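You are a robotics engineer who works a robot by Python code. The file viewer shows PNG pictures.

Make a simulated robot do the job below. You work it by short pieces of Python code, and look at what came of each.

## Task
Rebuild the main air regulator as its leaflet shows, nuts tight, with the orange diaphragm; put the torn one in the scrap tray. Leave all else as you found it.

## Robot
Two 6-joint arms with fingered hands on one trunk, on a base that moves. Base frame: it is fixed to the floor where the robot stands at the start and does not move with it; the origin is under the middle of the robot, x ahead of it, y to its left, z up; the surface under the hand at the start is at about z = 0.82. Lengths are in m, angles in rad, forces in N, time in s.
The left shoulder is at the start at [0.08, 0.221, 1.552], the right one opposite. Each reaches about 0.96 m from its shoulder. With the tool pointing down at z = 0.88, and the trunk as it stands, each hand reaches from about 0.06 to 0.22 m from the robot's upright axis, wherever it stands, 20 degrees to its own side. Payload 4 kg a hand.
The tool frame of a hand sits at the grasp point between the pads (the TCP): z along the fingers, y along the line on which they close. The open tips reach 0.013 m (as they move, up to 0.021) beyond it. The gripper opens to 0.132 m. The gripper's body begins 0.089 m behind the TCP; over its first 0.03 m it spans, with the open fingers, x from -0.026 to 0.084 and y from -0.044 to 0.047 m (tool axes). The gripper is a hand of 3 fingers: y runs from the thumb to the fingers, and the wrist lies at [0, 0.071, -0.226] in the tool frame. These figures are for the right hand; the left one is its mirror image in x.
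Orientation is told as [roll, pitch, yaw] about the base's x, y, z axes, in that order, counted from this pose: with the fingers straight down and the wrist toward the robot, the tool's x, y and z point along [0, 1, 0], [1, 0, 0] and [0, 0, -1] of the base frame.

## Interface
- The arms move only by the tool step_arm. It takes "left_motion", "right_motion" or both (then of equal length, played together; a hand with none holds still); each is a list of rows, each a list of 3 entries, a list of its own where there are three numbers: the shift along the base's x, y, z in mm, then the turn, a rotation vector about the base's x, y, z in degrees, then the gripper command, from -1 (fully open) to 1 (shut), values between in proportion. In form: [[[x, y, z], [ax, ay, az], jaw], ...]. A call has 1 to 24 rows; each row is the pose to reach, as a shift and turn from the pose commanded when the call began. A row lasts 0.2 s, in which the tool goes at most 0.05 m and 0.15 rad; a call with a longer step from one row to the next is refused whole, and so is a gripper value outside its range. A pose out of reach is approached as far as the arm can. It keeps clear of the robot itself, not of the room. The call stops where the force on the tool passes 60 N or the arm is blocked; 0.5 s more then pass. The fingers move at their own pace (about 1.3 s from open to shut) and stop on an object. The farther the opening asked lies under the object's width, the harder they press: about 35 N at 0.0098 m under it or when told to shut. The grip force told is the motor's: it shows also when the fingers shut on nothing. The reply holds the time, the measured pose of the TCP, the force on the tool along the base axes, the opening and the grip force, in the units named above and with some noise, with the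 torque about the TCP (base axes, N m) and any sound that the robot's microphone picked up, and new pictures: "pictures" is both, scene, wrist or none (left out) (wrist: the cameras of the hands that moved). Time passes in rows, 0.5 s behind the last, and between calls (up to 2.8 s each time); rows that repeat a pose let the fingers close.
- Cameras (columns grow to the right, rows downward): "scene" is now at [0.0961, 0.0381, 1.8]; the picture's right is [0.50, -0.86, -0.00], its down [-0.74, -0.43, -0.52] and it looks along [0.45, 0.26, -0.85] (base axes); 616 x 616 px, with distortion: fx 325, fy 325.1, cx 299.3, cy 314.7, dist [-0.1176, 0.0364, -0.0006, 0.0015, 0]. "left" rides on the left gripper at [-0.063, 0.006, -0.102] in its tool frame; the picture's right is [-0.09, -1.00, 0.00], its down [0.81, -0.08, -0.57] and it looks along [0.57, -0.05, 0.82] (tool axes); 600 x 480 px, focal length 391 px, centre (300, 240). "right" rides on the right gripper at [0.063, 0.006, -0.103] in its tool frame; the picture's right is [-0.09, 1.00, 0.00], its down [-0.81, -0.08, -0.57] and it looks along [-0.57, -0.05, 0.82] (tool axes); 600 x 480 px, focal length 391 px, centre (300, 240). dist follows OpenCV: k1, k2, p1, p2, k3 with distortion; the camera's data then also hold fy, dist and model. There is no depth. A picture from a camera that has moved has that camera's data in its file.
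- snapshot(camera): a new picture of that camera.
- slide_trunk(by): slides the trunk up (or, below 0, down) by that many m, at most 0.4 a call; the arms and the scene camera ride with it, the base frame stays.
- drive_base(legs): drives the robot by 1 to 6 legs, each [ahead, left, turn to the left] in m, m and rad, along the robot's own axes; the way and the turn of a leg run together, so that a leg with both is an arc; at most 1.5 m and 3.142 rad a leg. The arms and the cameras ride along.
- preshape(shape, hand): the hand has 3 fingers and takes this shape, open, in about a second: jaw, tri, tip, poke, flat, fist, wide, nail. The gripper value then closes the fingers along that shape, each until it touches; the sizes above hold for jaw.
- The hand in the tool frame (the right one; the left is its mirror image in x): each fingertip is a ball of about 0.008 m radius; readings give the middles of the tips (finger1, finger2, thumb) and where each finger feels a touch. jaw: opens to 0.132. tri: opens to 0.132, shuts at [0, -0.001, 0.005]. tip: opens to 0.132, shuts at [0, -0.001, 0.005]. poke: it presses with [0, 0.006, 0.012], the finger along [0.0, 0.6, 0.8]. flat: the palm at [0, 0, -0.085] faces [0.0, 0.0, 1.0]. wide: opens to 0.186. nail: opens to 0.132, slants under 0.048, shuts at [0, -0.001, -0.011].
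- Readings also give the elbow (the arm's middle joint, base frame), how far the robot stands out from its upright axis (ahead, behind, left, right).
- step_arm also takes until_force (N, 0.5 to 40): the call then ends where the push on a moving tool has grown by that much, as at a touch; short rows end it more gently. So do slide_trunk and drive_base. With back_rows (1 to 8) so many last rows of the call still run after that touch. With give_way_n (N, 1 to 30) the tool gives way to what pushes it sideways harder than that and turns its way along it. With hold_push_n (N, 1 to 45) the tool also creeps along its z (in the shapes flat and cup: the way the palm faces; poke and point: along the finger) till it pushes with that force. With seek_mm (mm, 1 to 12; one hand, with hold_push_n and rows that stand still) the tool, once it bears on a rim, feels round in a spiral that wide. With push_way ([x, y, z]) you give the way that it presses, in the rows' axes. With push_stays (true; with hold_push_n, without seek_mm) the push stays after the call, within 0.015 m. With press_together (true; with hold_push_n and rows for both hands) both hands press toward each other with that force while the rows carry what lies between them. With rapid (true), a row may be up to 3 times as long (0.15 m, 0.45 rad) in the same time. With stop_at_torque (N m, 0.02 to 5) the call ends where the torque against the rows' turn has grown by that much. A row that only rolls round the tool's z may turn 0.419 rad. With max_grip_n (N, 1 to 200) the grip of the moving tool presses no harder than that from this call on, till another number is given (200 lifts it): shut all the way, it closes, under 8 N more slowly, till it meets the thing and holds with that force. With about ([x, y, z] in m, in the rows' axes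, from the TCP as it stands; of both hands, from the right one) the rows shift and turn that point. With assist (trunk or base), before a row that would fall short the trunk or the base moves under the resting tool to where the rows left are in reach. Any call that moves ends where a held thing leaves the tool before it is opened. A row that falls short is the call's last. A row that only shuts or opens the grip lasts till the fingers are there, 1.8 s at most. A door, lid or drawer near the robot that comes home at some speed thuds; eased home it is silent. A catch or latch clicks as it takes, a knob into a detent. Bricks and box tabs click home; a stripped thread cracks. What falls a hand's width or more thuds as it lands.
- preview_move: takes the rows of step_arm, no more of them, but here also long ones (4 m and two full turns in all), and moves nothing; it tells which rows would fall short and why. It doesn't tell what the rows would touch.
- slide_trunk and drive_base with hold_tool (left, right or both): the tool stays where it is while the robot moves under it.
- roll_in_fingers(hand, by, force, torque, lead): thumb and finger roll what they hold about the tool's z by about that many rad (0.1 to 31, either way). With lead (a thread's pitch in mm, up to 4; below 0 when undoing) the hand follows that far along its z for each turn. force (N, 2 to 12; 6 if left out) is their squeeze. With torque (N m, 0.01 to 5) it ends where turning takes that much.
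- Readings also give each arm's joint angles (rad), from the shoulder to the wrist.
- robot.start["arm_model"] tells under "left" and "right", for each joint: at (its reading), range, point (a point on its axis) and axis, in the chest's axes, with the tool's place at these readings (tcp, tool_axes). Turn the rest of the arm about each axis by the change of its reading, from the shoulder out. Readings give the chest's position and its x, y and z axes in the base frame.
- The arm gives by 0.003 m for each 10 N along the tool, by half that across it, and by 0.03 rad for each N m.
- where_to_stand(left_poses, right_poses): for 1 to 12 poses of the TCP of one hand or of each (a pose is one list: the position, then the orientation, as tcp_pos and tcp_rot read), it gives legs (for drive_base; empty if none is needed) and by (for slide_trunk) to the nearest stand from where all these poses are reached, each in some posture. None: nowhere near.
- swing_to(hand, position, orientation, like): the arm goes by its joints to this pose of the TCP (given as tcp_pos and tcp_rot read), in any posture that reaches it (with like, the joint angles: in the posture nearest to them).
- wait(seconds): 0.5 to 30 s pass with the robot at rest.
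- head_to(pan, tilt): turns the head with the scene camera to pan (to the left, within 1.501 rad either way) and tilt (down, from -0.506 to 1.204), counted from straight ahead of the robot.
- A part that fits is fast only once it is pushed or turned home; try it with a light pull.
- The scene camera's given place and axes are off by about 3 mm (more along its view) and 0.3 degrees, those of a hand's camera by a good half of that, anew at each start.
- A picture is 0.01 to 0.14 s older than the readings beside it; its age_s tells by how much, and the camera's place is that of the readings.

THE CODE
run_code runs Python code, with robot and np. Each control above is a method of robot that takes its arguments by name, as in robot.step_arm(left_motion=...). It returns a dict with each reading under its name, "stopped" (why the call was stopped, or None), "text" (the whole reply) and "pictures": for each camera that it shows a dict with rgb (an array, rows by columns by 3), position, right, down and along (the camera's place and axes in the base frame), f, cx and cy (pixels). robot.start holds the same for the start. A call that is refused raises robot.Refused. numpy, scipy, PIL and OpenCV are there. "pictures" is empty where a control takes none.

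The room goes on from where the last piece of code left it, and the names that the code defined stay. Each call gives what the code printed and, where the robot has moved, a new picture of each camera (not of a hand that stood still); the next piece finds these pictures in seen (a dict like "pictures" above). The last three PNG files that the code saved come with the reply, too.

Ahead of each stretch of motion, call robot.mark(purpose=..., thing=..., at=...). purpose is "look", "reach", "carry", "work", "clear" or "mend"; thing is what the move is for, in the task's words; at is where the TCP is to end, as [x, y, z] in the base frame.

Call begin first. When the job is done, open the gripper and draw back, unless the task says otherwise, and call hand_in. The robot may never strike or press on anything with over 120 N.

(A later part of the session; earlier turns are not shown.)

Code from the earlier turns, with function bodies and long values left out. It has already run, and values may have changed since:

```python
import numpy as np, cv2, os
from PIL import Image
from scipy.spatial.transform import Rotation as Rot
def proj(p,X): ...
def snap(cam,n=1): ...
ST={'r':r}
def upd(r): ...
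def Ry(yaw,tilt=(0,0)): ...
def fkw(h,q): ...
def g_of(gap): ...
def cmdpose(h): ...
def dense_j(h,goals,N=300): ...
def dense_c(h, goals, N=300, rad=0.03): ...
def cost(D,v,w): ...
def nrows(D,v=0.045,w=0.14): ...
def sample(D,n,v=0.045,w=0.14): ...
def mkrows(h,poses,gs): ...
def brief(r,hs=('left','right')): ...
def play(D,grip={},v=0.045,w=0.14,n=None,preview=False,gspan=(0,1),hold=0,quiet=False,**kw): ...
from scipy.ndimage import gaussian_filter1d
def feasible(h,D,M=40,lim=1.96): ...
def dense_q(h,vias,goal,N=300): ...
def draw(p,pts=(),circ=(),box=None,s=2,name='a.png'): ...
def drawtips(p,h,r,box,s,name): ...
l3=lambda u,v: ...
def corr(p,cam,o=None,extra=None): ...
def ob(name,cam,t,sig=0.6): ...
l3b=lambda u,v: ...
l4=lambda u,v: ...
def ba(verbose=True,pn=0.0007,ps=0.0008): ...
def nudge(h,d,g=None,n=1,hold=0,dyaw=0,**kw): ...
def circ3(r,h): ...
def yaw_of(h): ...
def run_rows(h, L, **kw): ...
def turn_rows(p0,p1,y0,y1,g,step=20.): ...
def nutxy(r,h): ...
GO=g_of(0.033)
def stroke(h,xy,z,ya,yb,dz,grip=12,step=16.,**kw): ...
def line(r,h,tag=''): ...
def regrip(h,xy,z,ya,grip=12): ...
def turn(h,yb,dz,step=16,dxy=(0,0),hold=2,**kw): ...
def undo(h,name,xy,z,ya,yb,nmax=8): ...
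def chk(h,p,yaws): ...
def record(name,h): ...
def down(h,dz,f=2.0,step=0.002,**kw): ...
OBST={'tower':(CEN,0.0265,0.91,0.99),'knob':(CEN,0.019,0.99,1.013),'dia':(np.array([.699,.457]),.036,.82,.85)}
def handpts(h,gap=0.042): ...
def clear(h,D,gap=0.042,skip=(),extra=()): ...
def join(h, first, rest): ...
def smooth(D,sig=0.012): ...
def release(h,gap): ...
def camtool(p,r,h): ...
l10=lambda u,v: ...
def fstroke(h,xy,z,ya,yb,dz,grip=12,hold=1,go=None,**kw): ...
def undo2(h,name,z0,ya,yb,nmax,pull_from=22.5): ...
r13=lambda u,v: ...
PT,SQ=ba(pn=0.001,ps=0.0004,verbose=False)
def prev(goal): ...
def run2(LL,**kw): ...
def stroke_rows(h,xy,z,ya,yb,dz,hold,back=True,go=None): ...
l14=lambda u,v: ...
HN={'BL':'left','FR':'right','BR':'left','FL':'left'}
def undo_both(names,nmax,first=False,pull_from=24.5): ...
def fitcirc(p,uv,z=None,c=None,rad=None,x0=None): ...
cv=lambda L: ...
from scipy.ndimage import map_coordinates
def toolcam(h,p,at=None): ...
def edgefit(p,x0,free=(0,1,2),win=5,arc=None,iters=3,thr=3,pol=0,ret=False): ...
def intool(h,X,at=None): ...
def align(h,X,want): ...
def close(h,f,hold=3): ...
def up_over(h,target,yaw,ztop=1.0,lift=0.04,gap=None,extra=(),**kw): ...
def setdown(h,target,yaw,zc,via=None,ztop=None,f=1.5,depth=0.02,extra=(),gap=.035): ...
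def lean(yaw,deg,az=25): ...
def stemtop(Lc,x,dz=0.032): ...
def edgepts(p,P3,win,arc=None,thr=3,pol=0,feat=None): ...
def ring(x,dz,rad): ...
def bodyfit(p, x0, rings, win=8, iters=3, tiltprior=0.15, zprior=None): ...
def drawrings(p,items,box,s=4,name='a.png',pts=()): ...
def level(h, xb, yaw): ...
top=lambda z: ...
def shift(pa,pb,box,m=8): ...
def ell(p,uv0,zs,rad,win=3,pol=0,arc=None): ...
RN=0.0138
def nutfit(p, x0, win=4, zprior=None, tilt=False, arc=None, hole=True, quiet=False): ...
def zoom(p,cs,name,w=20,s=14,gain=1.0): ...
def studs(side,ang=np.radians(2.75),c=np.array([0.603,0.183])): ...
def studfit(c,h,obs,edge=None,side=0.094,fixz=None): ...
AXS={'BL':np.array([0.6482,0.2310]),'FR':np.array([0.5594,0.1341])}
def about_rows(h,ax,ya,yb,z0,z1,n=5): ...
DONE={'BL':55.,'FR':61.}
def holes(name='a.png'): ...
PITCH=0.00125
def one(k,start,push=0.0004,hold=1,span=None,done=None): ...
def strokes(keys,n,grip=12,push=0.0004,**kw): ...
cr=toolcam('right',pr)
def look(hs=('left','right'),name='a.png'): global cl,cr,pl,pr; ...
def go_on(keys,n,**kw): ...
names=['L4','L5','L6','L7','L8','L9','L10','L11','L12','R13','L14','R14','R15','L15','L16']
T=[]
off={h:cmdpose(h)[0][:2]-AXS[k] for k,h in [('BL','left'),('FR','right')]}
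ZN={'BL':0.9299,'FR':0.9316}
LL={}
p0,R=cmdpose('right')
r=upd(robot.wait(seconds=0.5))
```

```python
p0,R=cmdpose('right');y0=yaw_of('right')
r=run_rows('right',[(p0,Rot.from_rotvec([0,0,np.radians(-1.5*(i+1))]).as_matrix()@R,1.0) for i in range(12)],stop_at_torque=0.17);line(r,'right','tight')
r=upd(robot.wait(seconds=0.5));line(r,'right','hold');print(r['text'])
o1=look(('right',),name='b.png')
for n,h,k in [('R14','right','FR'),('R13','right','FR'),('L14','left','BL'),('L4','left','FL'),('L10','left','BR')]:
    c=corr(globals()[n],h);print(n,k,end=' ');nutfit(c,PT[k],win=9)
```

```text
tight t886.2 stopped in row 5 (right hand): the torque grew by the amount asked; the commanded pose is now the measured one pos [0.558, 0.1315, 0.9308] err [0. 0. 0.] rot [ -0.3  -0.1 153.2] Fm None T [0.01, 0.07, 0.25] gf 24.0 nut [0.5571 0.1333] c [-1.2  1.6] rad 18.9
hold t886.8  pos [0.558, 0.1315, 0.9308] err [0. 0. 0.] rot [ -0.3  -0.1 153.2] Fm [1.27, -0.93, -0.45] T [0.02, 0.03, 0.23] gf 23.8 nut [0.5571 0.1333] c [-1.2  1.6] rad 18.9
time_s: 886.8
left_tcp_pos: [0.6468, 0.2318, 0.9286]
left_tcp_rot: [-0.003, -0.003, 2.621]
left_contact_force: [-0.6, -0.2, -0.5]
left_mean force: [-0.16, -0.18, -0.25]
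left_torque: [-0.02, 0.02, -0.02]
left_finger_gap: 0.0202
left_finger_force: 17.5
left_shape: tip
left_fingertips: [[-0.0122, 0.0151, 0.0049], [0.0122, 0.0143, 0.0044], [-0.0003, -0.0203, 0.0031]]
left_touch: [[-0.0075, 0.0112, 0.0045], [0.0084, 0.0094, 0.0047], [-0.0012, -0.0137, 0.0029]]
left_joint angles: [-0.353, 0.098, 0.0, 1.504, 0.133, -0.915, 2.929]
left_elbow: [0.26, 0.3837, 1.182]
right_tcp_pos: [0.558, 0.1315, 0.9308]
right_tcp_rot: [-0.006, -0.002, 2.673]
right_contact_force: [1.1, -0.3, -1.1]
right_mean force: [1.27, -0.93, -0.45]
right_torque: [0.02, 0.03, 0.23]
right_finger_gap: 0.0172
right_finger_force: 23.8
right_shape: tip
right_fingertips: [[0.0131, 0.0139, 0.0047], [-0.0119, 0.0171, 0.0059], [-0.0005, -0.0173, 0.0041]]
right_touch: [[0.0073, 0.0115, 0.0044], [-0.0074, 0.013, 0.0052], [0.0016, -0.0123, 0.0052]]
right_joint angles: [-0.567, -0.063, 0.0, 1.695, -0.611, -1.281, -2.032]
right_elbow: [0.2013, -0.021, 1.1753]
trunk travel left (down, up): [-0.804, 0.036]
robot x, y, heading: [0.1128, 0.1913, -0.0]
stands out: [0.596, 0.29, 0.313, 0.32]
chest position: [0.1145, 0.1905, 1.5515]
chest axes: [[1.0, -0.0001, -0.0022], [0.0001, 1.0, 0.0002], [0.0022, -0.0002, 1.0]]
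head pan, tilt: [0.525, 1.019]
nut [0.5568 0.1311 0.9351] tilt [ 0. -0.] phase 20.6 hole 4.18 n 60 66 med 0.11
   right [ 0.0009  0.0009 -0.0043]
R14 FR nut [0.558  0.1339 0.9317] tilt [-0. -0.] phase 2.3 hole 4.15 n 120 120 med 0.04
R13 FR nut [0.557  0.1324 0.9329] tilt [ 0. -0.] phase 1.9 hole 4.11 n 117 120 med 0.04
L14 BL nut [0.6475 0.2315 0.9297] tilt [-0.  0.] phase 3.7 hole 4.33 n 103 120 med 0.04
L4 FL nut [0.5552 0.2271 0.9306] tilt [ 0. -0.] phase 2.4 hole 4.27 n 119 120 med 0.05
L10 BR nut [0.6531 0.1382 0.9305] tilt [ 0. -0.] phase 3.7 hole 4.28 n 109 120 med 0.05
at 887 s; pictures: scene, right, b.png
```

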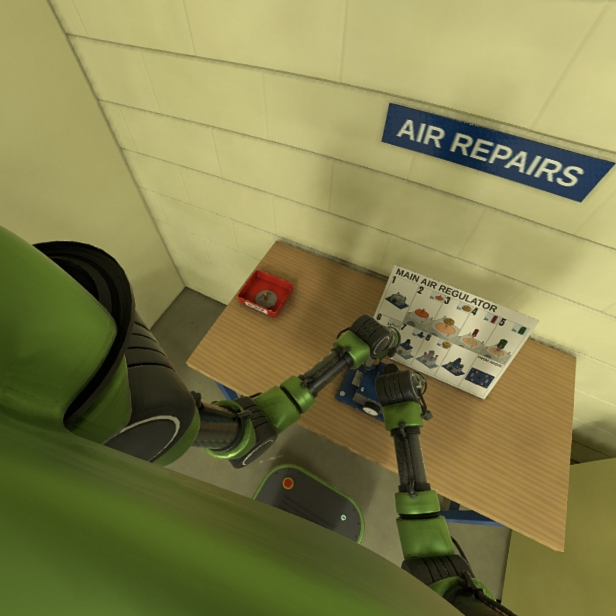

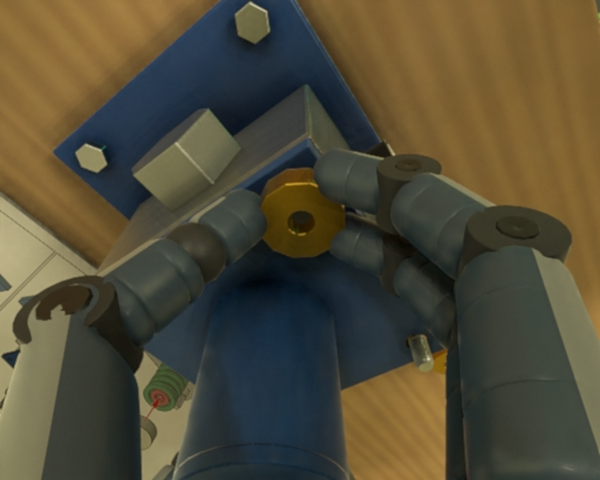

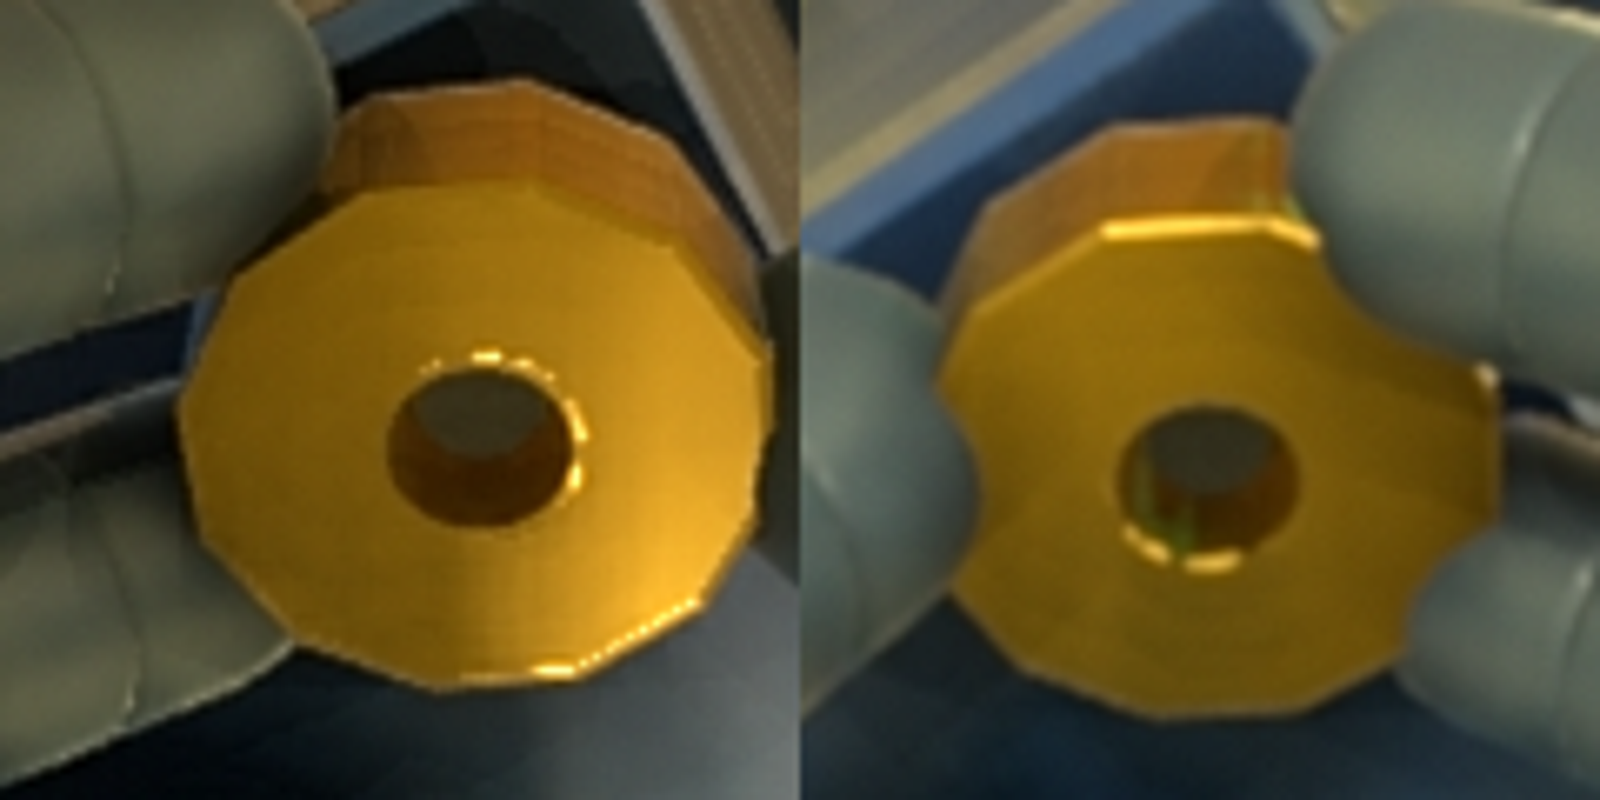

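```python
x=nutfit(cr,cmdpose('right')[0]+cmdpose('right')[1]@np.array([-0.0012,0.001,-0.0015]),win=3)
p0,R=cmdpose('left')
r=run_rows('left',[(p0+[0,0,-0.0002*(i+1)/11],Ry(150-5*(i+1)),1.0) for i in range(11)]+[(p0+[0,0,-0.0002],Ry(95),1.0)],stop_at_torque=0.14,max_grip_n=24);line(r,'left','tight')
o1=look(('left',),name='b.png')
```

```text
nut [0.5576 0.1329 0.9326] tilt [-0. -0.] phase 16.7 hole 4.14 n 87 120 med 0.05
tight t889.4  pos [0.647, 0.2318, 0.9284] err [ 0.  -1.  -1.3] rot [-0.2 -0.1 94.9] Fm None T [-0.02, 0.02, -0.01] gf 17.3 nut [0.648  0.2316] c [-0.9 -0.3] rad 19.0
nut [0.6468 0.2328 0.9318] tilt [0. 0.] phase 4.2 hole 4.29 n 110 120 med 0.04
   left [ 0.0002  0.0001 -0.0021]
at 889 s; pictures: scene, left, b.png
```

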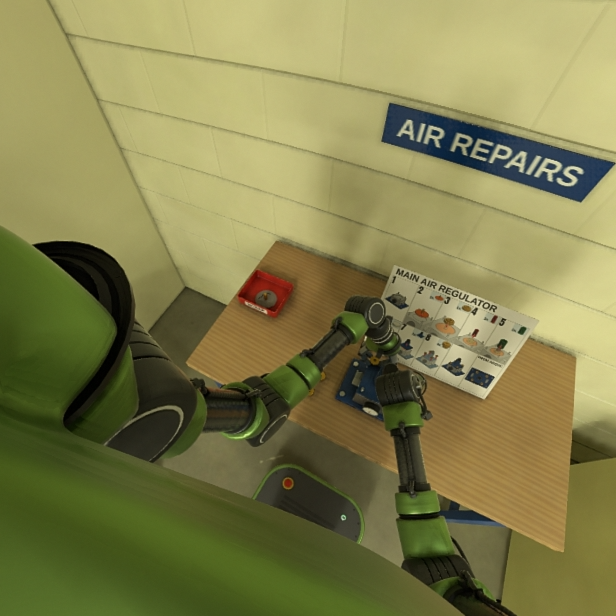

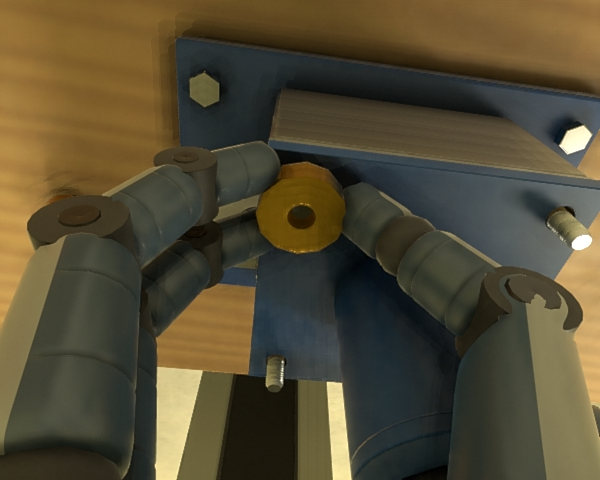

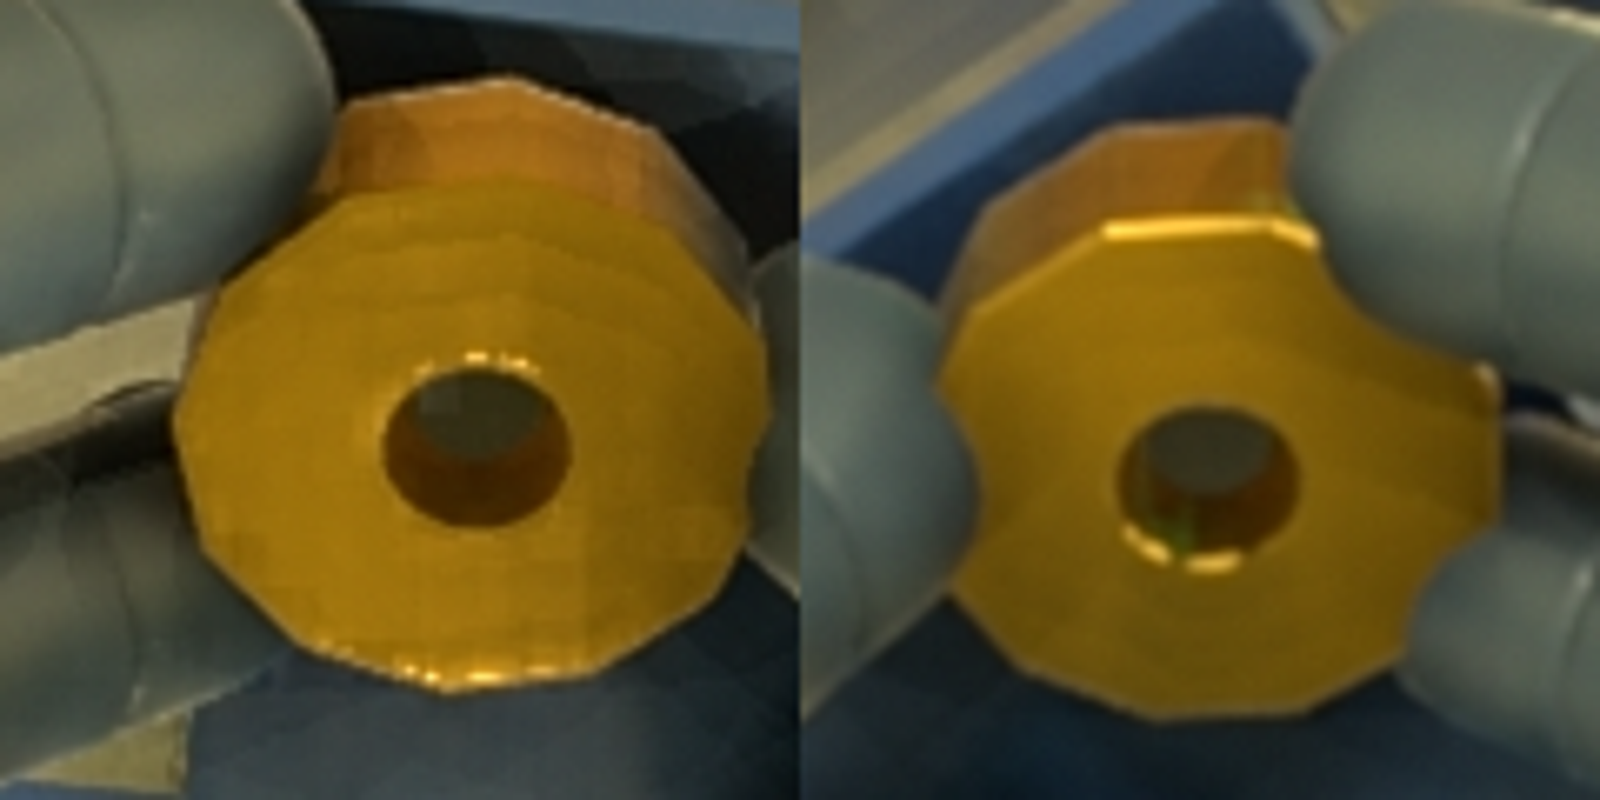

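```python
DONE['BL']+=55
def regrip2(k,ya,z,grip=24):
    h=HN[k];p0,R0_=cmdpose(h);y0=yaw_of(h);y0+=360*round((ya-y0)/360);pa=np.r_[AXS[k],z];n=max(1,int(np.ceil(abs(ya-y0)/16)))
    L=[(p0,R0_,GO)]+[(p0+(pa-p0)*(i+1)/n,Ry(y0+(ya-y0)*(i+1)/n),GO) for i in range(n)]+[(pa,Ry(ya),GO)]+[(pa,Ry(ya),1.0)]*3
    r=run_rows(h,L,max_grip_n=grip);line(r,h,'grip');return r
def slow(k,yb,step=5,tq=0.14):
    h=HN[k];p0,R=cmdpose(h);y0=yaw_of(h);y0+=360*round((yb-y0)/360);n=int(np.ceil((y0-yb)/step));dz=-(y0-yb)/360*PITCH
    L=[(p0+[0,0,dz*(i+1)/n],Rot.from_rotvec([0,0,np.radians((yb-y0)*(i+1)/n)]).as_matrix()@R,1.0) for i in range(n)]
    r=run_rows(h,L+[L[-1]],stop_at_torque=tq);line(r,h,'slow');return r
def phase(h):
    c=toolcam(h,snap(h,3));x=nutfit(c,cmdpose(h)[0]+cmdpose(h)[1]@np.array([0,0.0005,-0.0015]),win=5,quiet=True);x=nutfit(c,x,win=2.5);return x
r=regrip2('BL',150,0.9301)
phase('left')
r=slow('BL',95)
phase('left');o1=look(('left',),name='b.png')
```

```text
grip t893.4  pos [0.6469, 0.2319, 0.9286] err [-0.1 -0.9 -1.5] rot [ -0.1   0.1 150.1] Fm [0.44, 0.15, 0.06] T [0.02, 0.03, -0.04] gf 17.2 nut [0.6473 0.2322] c [-0.5 -0.2] rad 19.2
nut [0.6466 0.2321 0.9313] tilt [ 0. -0.] phase 3.6 hole 4.33 n 103 120 med 0.06
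slow t896.2  pos [0.6479, 0.2317, 0.9286] err [ 0.9 -1.1 -1.3] rot [-0.3 -0.2 95.1] Fm None T [0.03, -0.01, 0.11] gf 23.4 nut [0.65   0.2314] c [-2.  -0.6] rad 18.7
nut [0.6469 0.2326 0.9321] tilt [0. 0.] phase 16.2 hole 4.31 n 105 120 med 0.05
nut [0.6469 0.2326 0.9321] tilt [0. 0.] phase 16.1 hole 4.31 n 104 120 med 0.04
   left [ 0.0001 -0.0002 -0.0022]
at 896 s; pictures: scene, b.png
```

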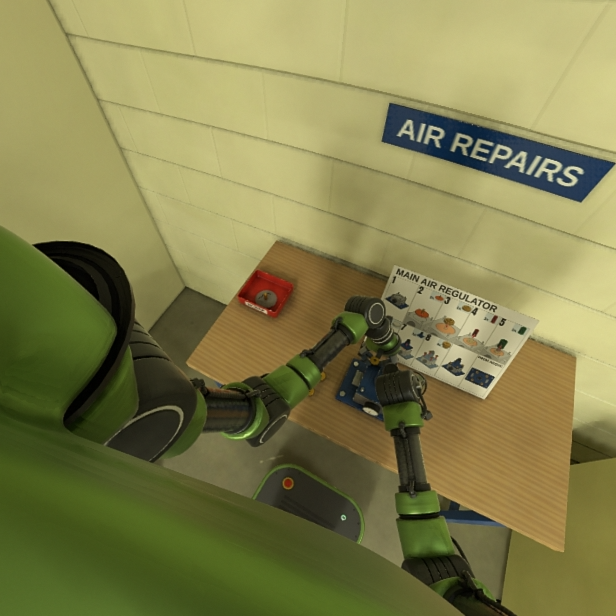

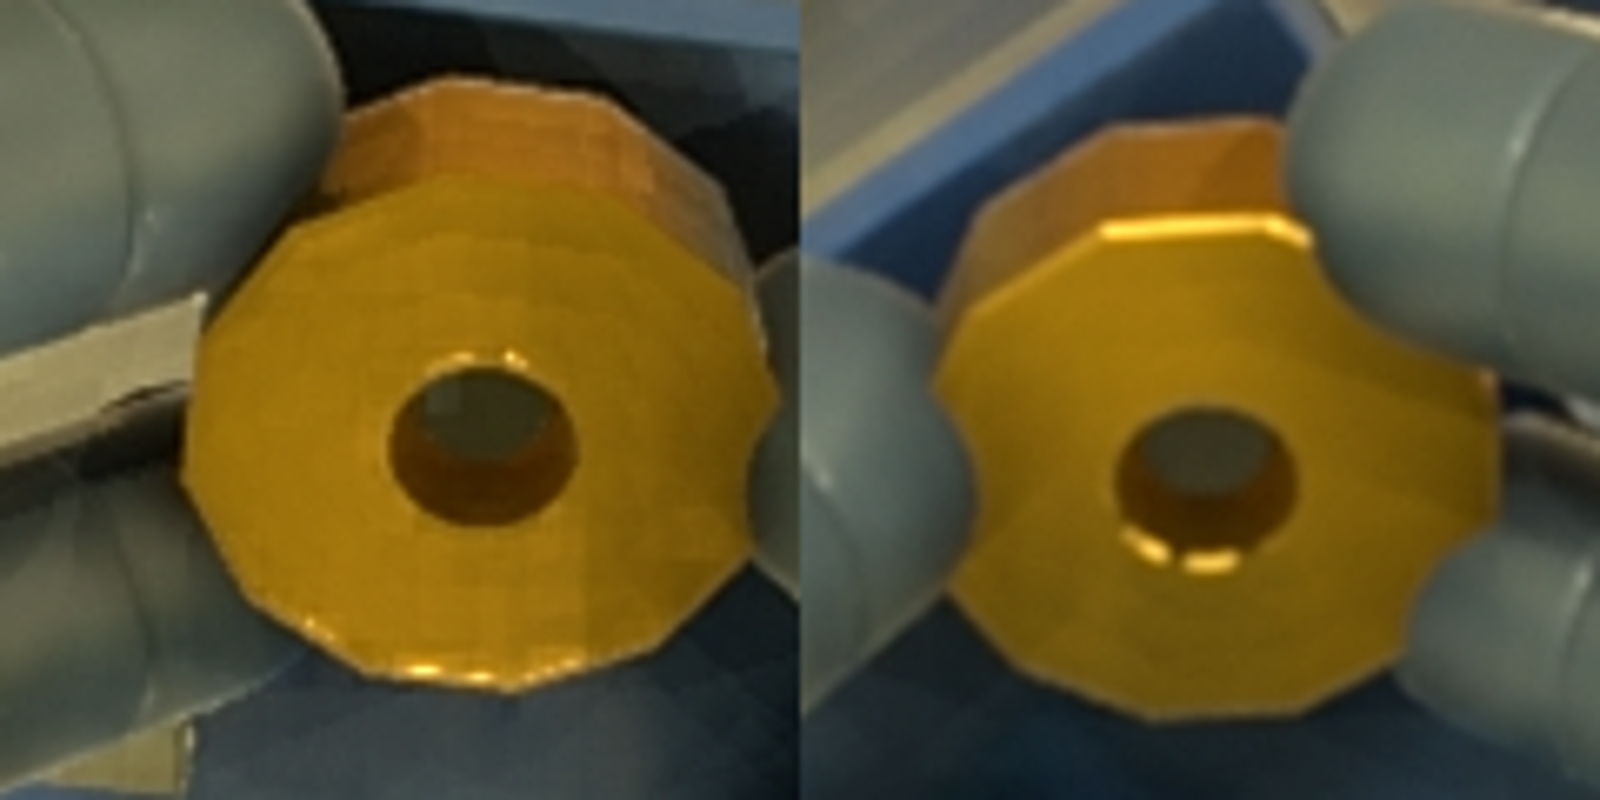

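```python
r=regrip2('BL',127,0.9301)
phase('left')
r=slow('BL',97,step=1.5,tq=0.3)
r=upd(robot.wait(seconds=0.5));line(r,'left','hold');line(r,'right','hold')
phase('left');phase('right');o1=look(('left',),name='b.png')
```

```text
grip t900.0  pos [0.6462, 0.2319, 0.9283] err [-0.8 -0.9 -1.8] rot [ -0.4  -0.1 127. ] Fm [0.62, -0.7, 0.39] T [0.02, 0.04, 0.03] gf 23.9 nut [0.6462 0.2313] c [ 0.4 -0.5] rad 18.6
nut [0.6463 0.2328 0.9315] tilt [0. 0.] phase 16.7 hole 4.37 n 94 120 med 0.04
slow t906.1  pos [0.646, 0.2319, 0.9282] err [-1.  -0.9 -1.8] rot [ 0.  -0.1 97.8] Fm None T [-0.01, 0.02, 0.26] gf 23.7 nut [0.6456 0.2314] c [ 0.4 -0.5] rad 18.6
hold t906.6  pos [0.646, 0.232, 0.9281] err [-1.  -0.8 -1.9] rot [ 0.  -0.1 97.8] Fm [-0.6, -2.41, 0.05] T [0.01, 0.0, 0.25] gf 23.1 nut [0.6456 0.2318] c [ 0.4 -0.2] rad 18.4
hold t906.6  pos [0.5578, 0.1314, 0.9307] err [0. 0. 0.] rot [ -0.5  -0.2 153.1] Fm [1.02, -0.01, 0.3] T [0.02, 0.01, 0.15] gf 23.9 nut [0.5571 0.1328] c [-0.9  1.3] rad 18.6
nut [0.6469 0.233  0.932 ] tilt [-0.  0.] phase 21.7 hole 4.31 n 110 120 med 0.03
nut [0.5575 0.1329 0.9326] tilt [-0. -0.] phase 16.6 hole 4.16 n 92 120 med 0.06
nut [0.6469 0.233  0.932 ] tilt [-0.  0.] phase 21.6 hole 4.31 n 109 120 med 0.03
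   left [ 0.0001  0.0002 -0.002 ]
at 907 s; pictures: scene, b.png
```

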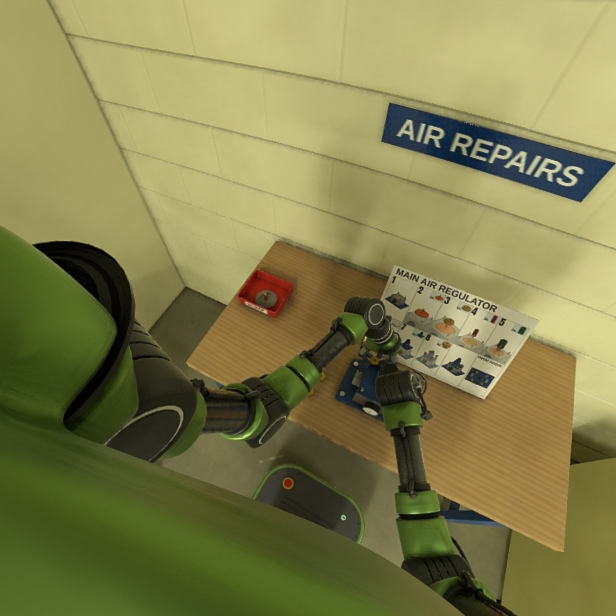

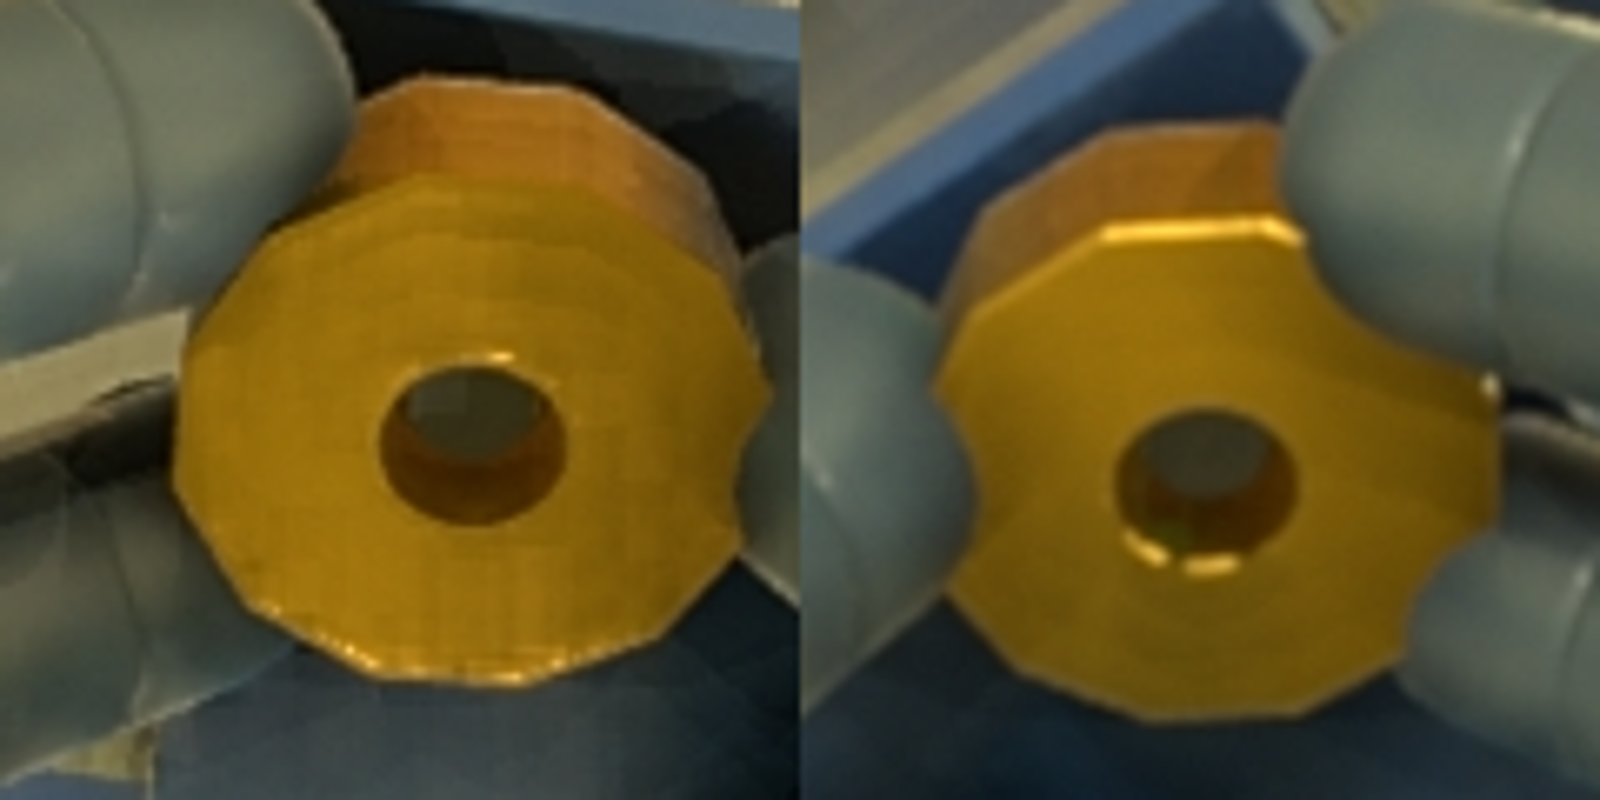

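```python
AXS['BL']=np.array([0.6468,0.2326])
r=regrip2('BL',135,0.9303,grip=32)
phase('left')
LL={};n=16
for h,dy in [('left',-36),('right',-28)]:
    p0,R=cmdpose(h);LL[h]=[(p0,R,1.0)]+[(p0,Rot.from_rotvec([0,0,np.radians(dy*(i+1)/n)]).as_matrix()@R,1.0) for i in range(n)];LL[h]+=[LL[h][-1]]
r=run2(LL,max_grip_n=32,stop_at_torque=0.5)
for h in LL: line(r,h,'tight')
print([l for l in r['text'].split('\n') if 'sound' in l or 'heard' in l or 'crack' in l])
phase('left');phase('right');o1=look((),name='b.png')
```

```text
grip t910.4  pos [0.6487, 0.231, 0.9281] err [ 1.9 -1.6 -2.2] rot [ -0.2  -0.2 135. ] Fm [1.13, -0.52, 0.1] T [-0.01, 0.05, 0.17] gf 31.6 nut [0.6481 0.2312] c [0.3 0.5] rad 18.9
nut [0.6455 0.2327 0.9318] tilt [0. 0.] phase 22.5 hole 4.37 n 95 120 med 0.04
tight t916.3  pos [0.6444, 0.23, 0.9262] err [-2.4 -2.6 -4.1] rot [-0.1  0.1 99.8] Fm None T [0.02, 0.02, 0.3] gf 31.8 nut [0.6483 0.2309] c [-4.   0.2] rad 19.1
tight t916.3  pos [0.5554, 0.1293, 0.931] err [-2.4 -2.1  0.3] rot [ -0.3  -0.1 125.1] Fm None T [0.06, 0.0, 0.11] gf 32.0 nut [0.5579 0.1329] c [-4.1  1.5] rad 18.2
[]
nut [0.6487 0.234  0.9321] tilt [-0.  0.] phase 18.5 hole 4.32 n 115 120 med 0.05
nut [0.5553 0.1318 0.9358] tilt [-0.  0.] phase 13.9 hole 4.3 n 41 7 med 0.08
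at 916 s; pictures: scene, right, b.png
```

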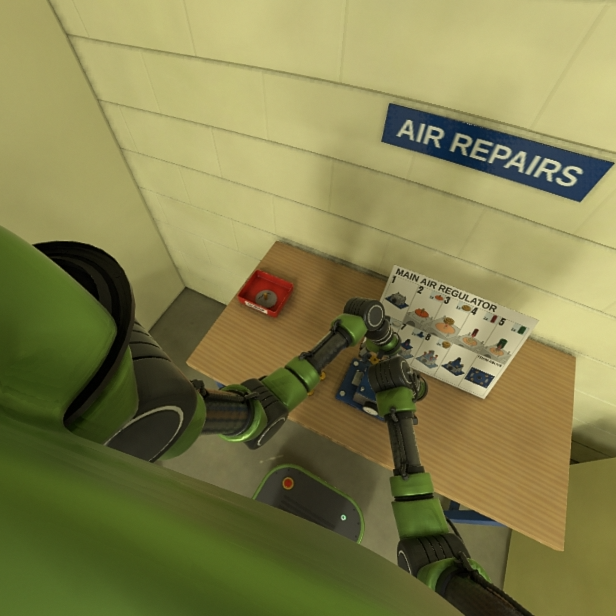

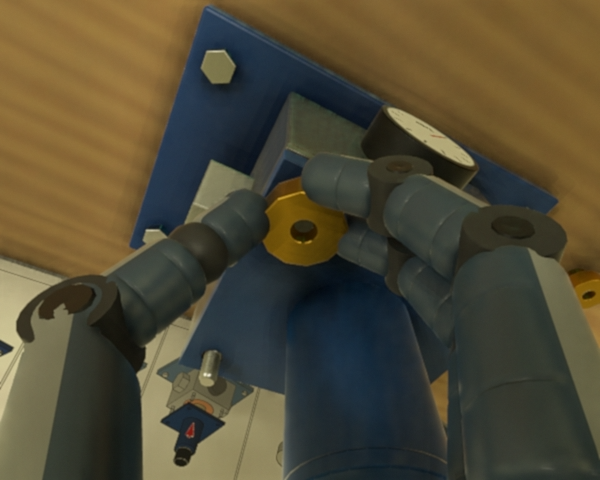

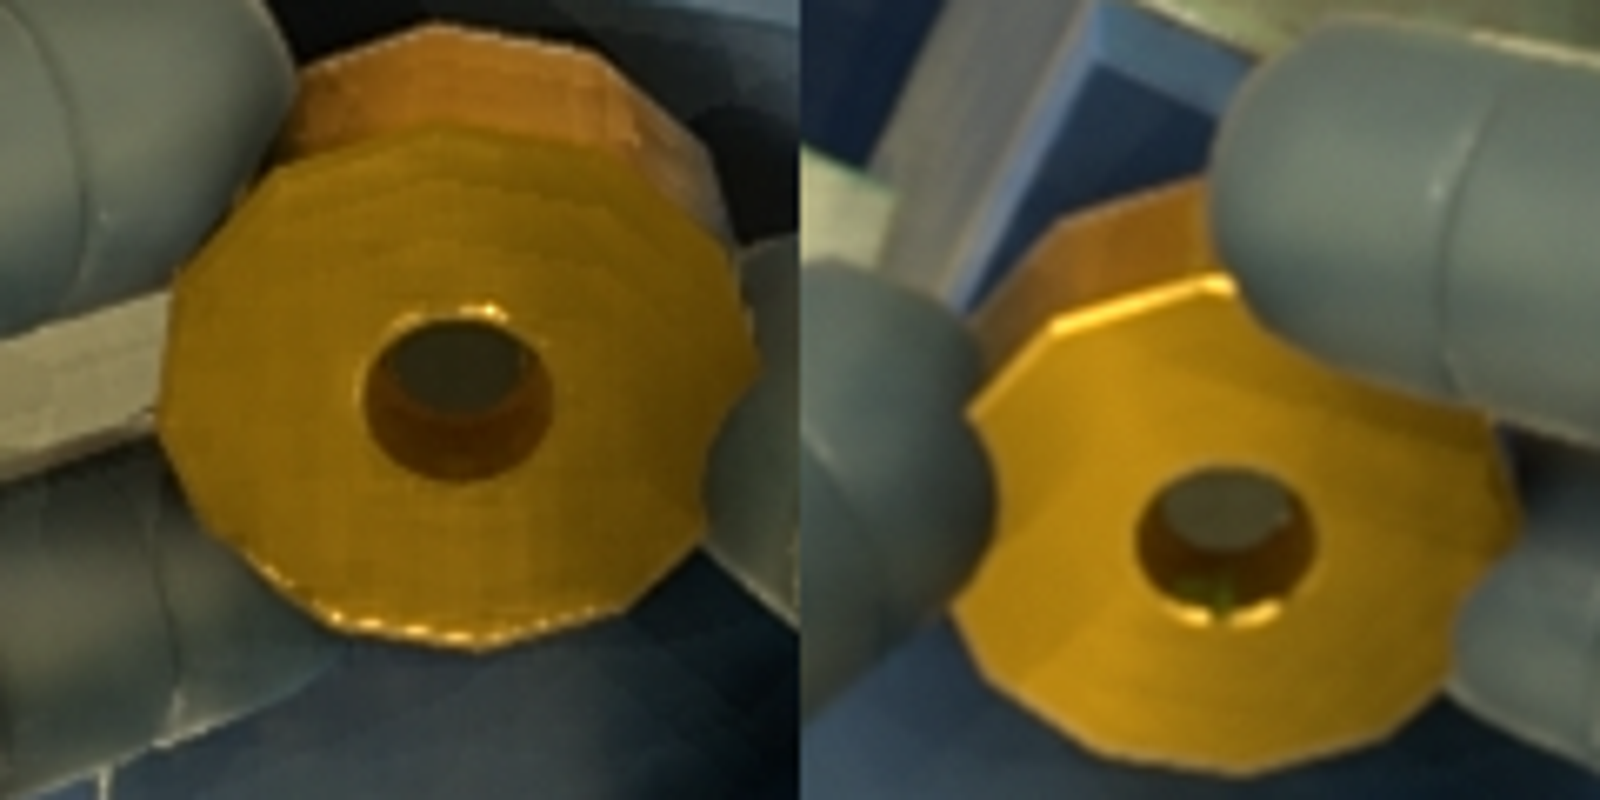

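```python
def depth(c,x,name=None,rs=0.0029):
    # depth of the stud's top under the nut's top, from the far edge of the stud's end face
    im=cv2.GaussianBlur(c['rgb'].astype(np.float32),(0,0),0.5);F=im[...,2]/(im[...,0]+3)  # grey stud against brown bore
    F2=im[...,1]-0.6*im[...,0]
    o=np.array(c['position']);u=(x[:2]-o[:2]);u/=np.linalg.norm(u);a0=np.arctan2(u[1],u[0]);aa=a0+np.radians(np.linspace(-50,50,21))
    hs=np.arange(0.002,0.011,0.00005);sc=[]
    for h in hs:
        def S(rad):
            Q=proj(c,np.c_[x[0]+rad*np.cos(aa),x[1]+rad*np.sin(aa),0*aa+x[2]-h]);return map_coordinates(F2,[Q[:,1],Q[:,0]],order=1).mean()
        sc.append(S(rs-0.0003)-S(rs+0.0003))
    sc=gaussian_filter1d(np.array(sc),3);return hs[sc.argmax()]*1000,sc.max()
for n,h,k in [('R14','right','FR'),('R13','right','FR'),('L14','left','BL'),('L4','left','FL'),('L5','left','FL'),('L10','left','BR'),('L11','left','BR')]:
    c=corr(globals()[n],h);x=nutfit(c,PT[k],win=9,quiet=True);x=nutfit(c,x,win=2.5,quiet=True);print(n,k,x[:3],round(np.degrees(x[5])%30,1),np.round(depth(c,x),2))
for h,g in [('left',[-0.002,0.001,-0.002]),('right',[-0.004,0.0015,-0.001])]:
    c=toolcam(h,snap(h,4));x=nutfit(c,cmdpose(h)[0]+cmdpose(h)[1]@np.array(g),win=3,quiet=True);x=nutfit(c,x,win=2.5);print(h,intool(h,x),np.round(depth(c,x),2))
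    draw(c,circ=[(x[:3],0.0137),(x[:3],0.0043)],box=(240,160,360,280),s=7,name=h+'.png')
print(ST['r']['left_touch'],ST['r']['right_touch'],ST['r']['left_contact_force'],ST['r']['right_contact_force'])
```

```text
R14 FR [0.558  0.1339 0.9317] 2.3 [3.7  9.82]
R13 FR [0.557  0.1324 0.9329] 1.9 [3.7  5.63]
L14 BL [0.6473 0.2314 0.9294] 2.7 [4.7  2.48]
L4 FL [0.5552 0.2271 0.9306] 2.5 [3.9  8.26]
L5 FL [0.5542 0.2267 0.9312] 3.8 [3.8  8.79]
L10 BR [0.6531 0.1382 0.9305] 3.7 [4.05 3.07]
L11 BR [0.6527 0.1398 0.9289] 2.3 [4.05 5.28]
nut [0.6487 0.234  0.9321] tilt [-0.  0.] phase 18.6 hole 4.32 n 113 120 med 0.04
left [-0.0021  0.0011 -0.0018] [3.7  4.18]
nut [0.5602 0.135  0.9331] tilt [-0. -0.] phase 3.9 hole 4.13 n 82 120 med 0.03
right [-0.004   0.0016 -0.0024] [3.55 7.93]
[[-0.0073, 0.013, 0.0044], [0.0086, 0.0095, 0.0048], [0.0001, -0.0119, 0.0024]] [[0.0058, 0.0099, 0.0034], [-0.0102, 0.0138, 0.0068], [-0.0025, -0.0109, 0.0028]] [-2.6, -3.7, 0.4] [-8.8, -2.8, 0.0]
at 916 s; pictures: left.png, right.png
```

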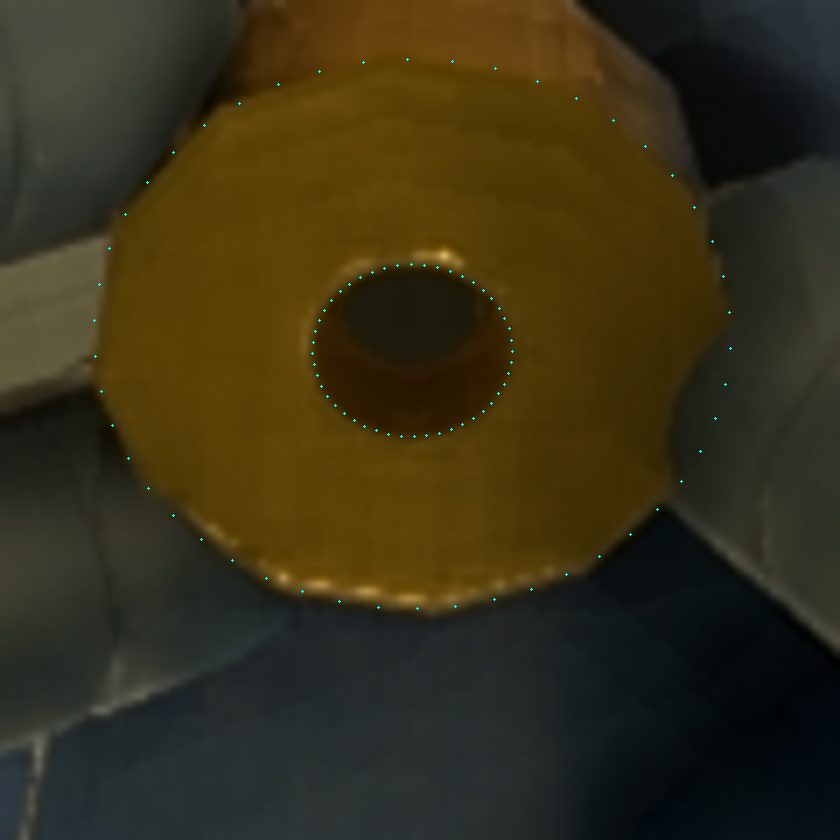

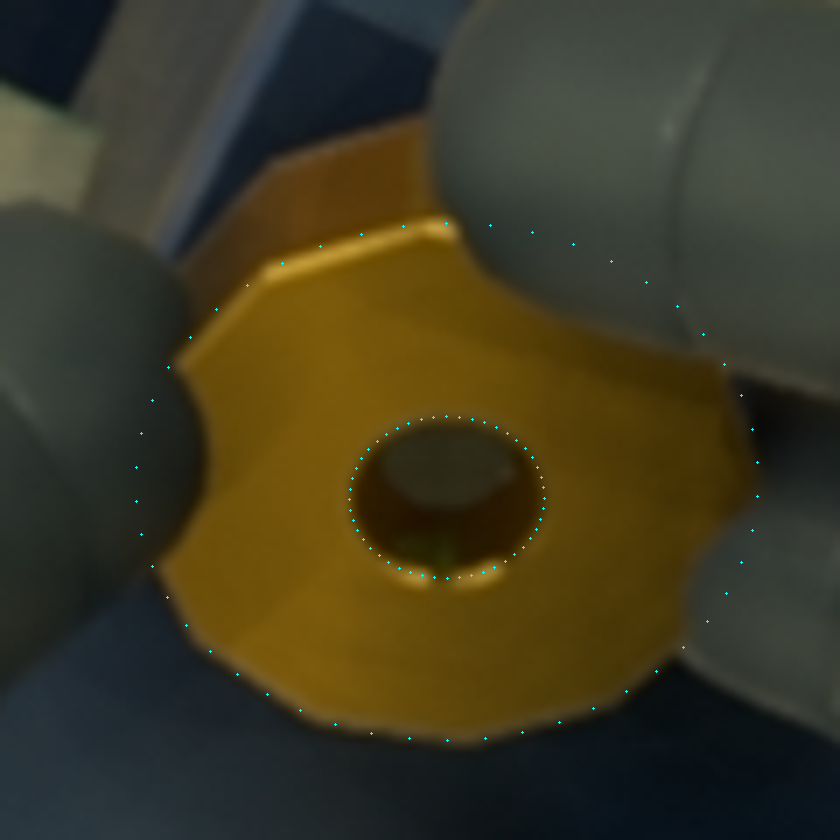

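```python
robot.mark(purpose='clear',thing='nuts',at=[0.5,-0.08,1.0])
r=run2({h:[(*cmdpose(h),g_of(0.038))]*2 for h in ['left','right']})
pl=snap('left',4);pr=snap('right',4)
for h,p in [('left',pl),('right',pr)]:
    c=toolcam(h,p);x=nutfit(c,cmdpose(h)[0]+[0,0,0.002],win=7,quiet=True);x=nutfit(c,x,win=2.5);print(h,intool(h,x),np.round(depth(c,x),2))
holes()
OBST['nBL']=(np.array([0.6475,0.2313]),0.014,0.91,0.9305);OBST['nFR']=(np.array([0.5589,0.1334]),0.014,0.91,0.9305)
robot.mark(purpose='reach',thing='nuts',at=[0.5611,0.3586,0.837])
p0,R=cmdpose('left')
DL=dense_c('left',[(p0+[0,0,0.04],R),(np.array([0.625,0.30,0.965]),Ry(98)),(np.array([0.565,0.355,0.905]),Ry(95)),(np.array([0.5611,0.3586,0.866]),Ry(95))],rad=0.02);clear('left',DL,gap=0.038)
q0,Rr=cmdpose('right')
DR=dense_c('right',[(q0+[0,0,0.04],Rr),(np.array([0.53,0.07,0.985]),Rr),(np.array([0.48,-0.09,1.0]),Rr)],rad=0.02);clear('right',DR,gap=0.038)
r=play({'left':DL,'right':DR},v=0.035,grip={'left':g_of(0.040)},gspan=(0.3,0.9),hold=1)
pl=snap('left',3);cl=toolcam('left',pl)
nl_=nutfit(cl,[0.5595,0.3594,0.836],win=8,quiet=True,zprior=(0.837,0.0015));nl_=nutfit(cl,nl_,win=2.5,zprior=(0.837,0.001));print(intool('left',nl_))
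draw(cl,circ=[(nl_[:3],RN),(nl_[:3],0.004)],box=(230,100,370,240),s=6,name='b.png')
```

```text
nut [0.6471 0.2323 0.9312] tilt [ 0. -0.] phase 19.5 hole 4.33 n 113 120 med 0.03
left [-0.0002 -0.0003 -0.0009] [4.1  3.52]
nut [0.5536 0.13   0.9401] tilt [-0. -0.] phase 6.4 hole 4.33 n 51 6 med 0.08
right [ 0.0042  0.0012 -0.0094] [4.85 2.11]
clearance {'table': (0.034, 0.99), 'body': (0.004, 0.0), 'nBL': (0.003, 0.02), 'tFL': (0.034, 0.99), 'tBR': (0.02, 0.99), 'tower': (0.01, 0.0), 'knob': (0.015, 0.23)}
clearance {'body': (0.004, 0.0), 'nFR': (0.005, 0.02), 'tower': (0.019, 0.0), 'knob': (0.02, 0.0), 'gauge': (0.024, 0.0)}
t 922.2 stopped None chest z 1.5517 left joints allow a turn about the tool's z of: [1.222, -1.222] right joints allow a turn about the tool's z of: [0.873, -0.524]
  left pos [0.5603, 0.3582, 0.8632] rot [-0.5 -0.1 95.4] F [0.2, 0.4, 0.4] T [-0.02, -0.02, 0.02] gap 0.0378 gf 0.0 
    tips [[-0.0116, 0.0274, 0.0053], [0.0122, 0.0271, 0.006], [0.0005, -0.0288, 0.0046]] q [0.047, -0.028, 0.0, 1.457, 0.705, -1.426, 1.51]
  right pos [0.4813, -0.0885, 1.0015] rot [ -0.3  -0.2 124.9] F [0.2, 0.1, -0.2] T [0.0, -0.01, 0.0] gap 0.0385 gf 0.0 
    tips [[0.0117, 0.027, 0.0048], [-0.0113, 0.0268, 0.0055], [0.0, -0.0283, 0.0038]] q [0.007, -0.356, 0.0, 2.154, -0.56, -1.375, -2.196]
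nut [0.5594 0.3592 0.8358] tilt [ 0. -0.] phase 23.2 hole 4.48 n 115 114 med 0.09
[0.0016 0.0008 0.0302]
at 922 s; pictures: scene, right, left, a.png, b.png
```

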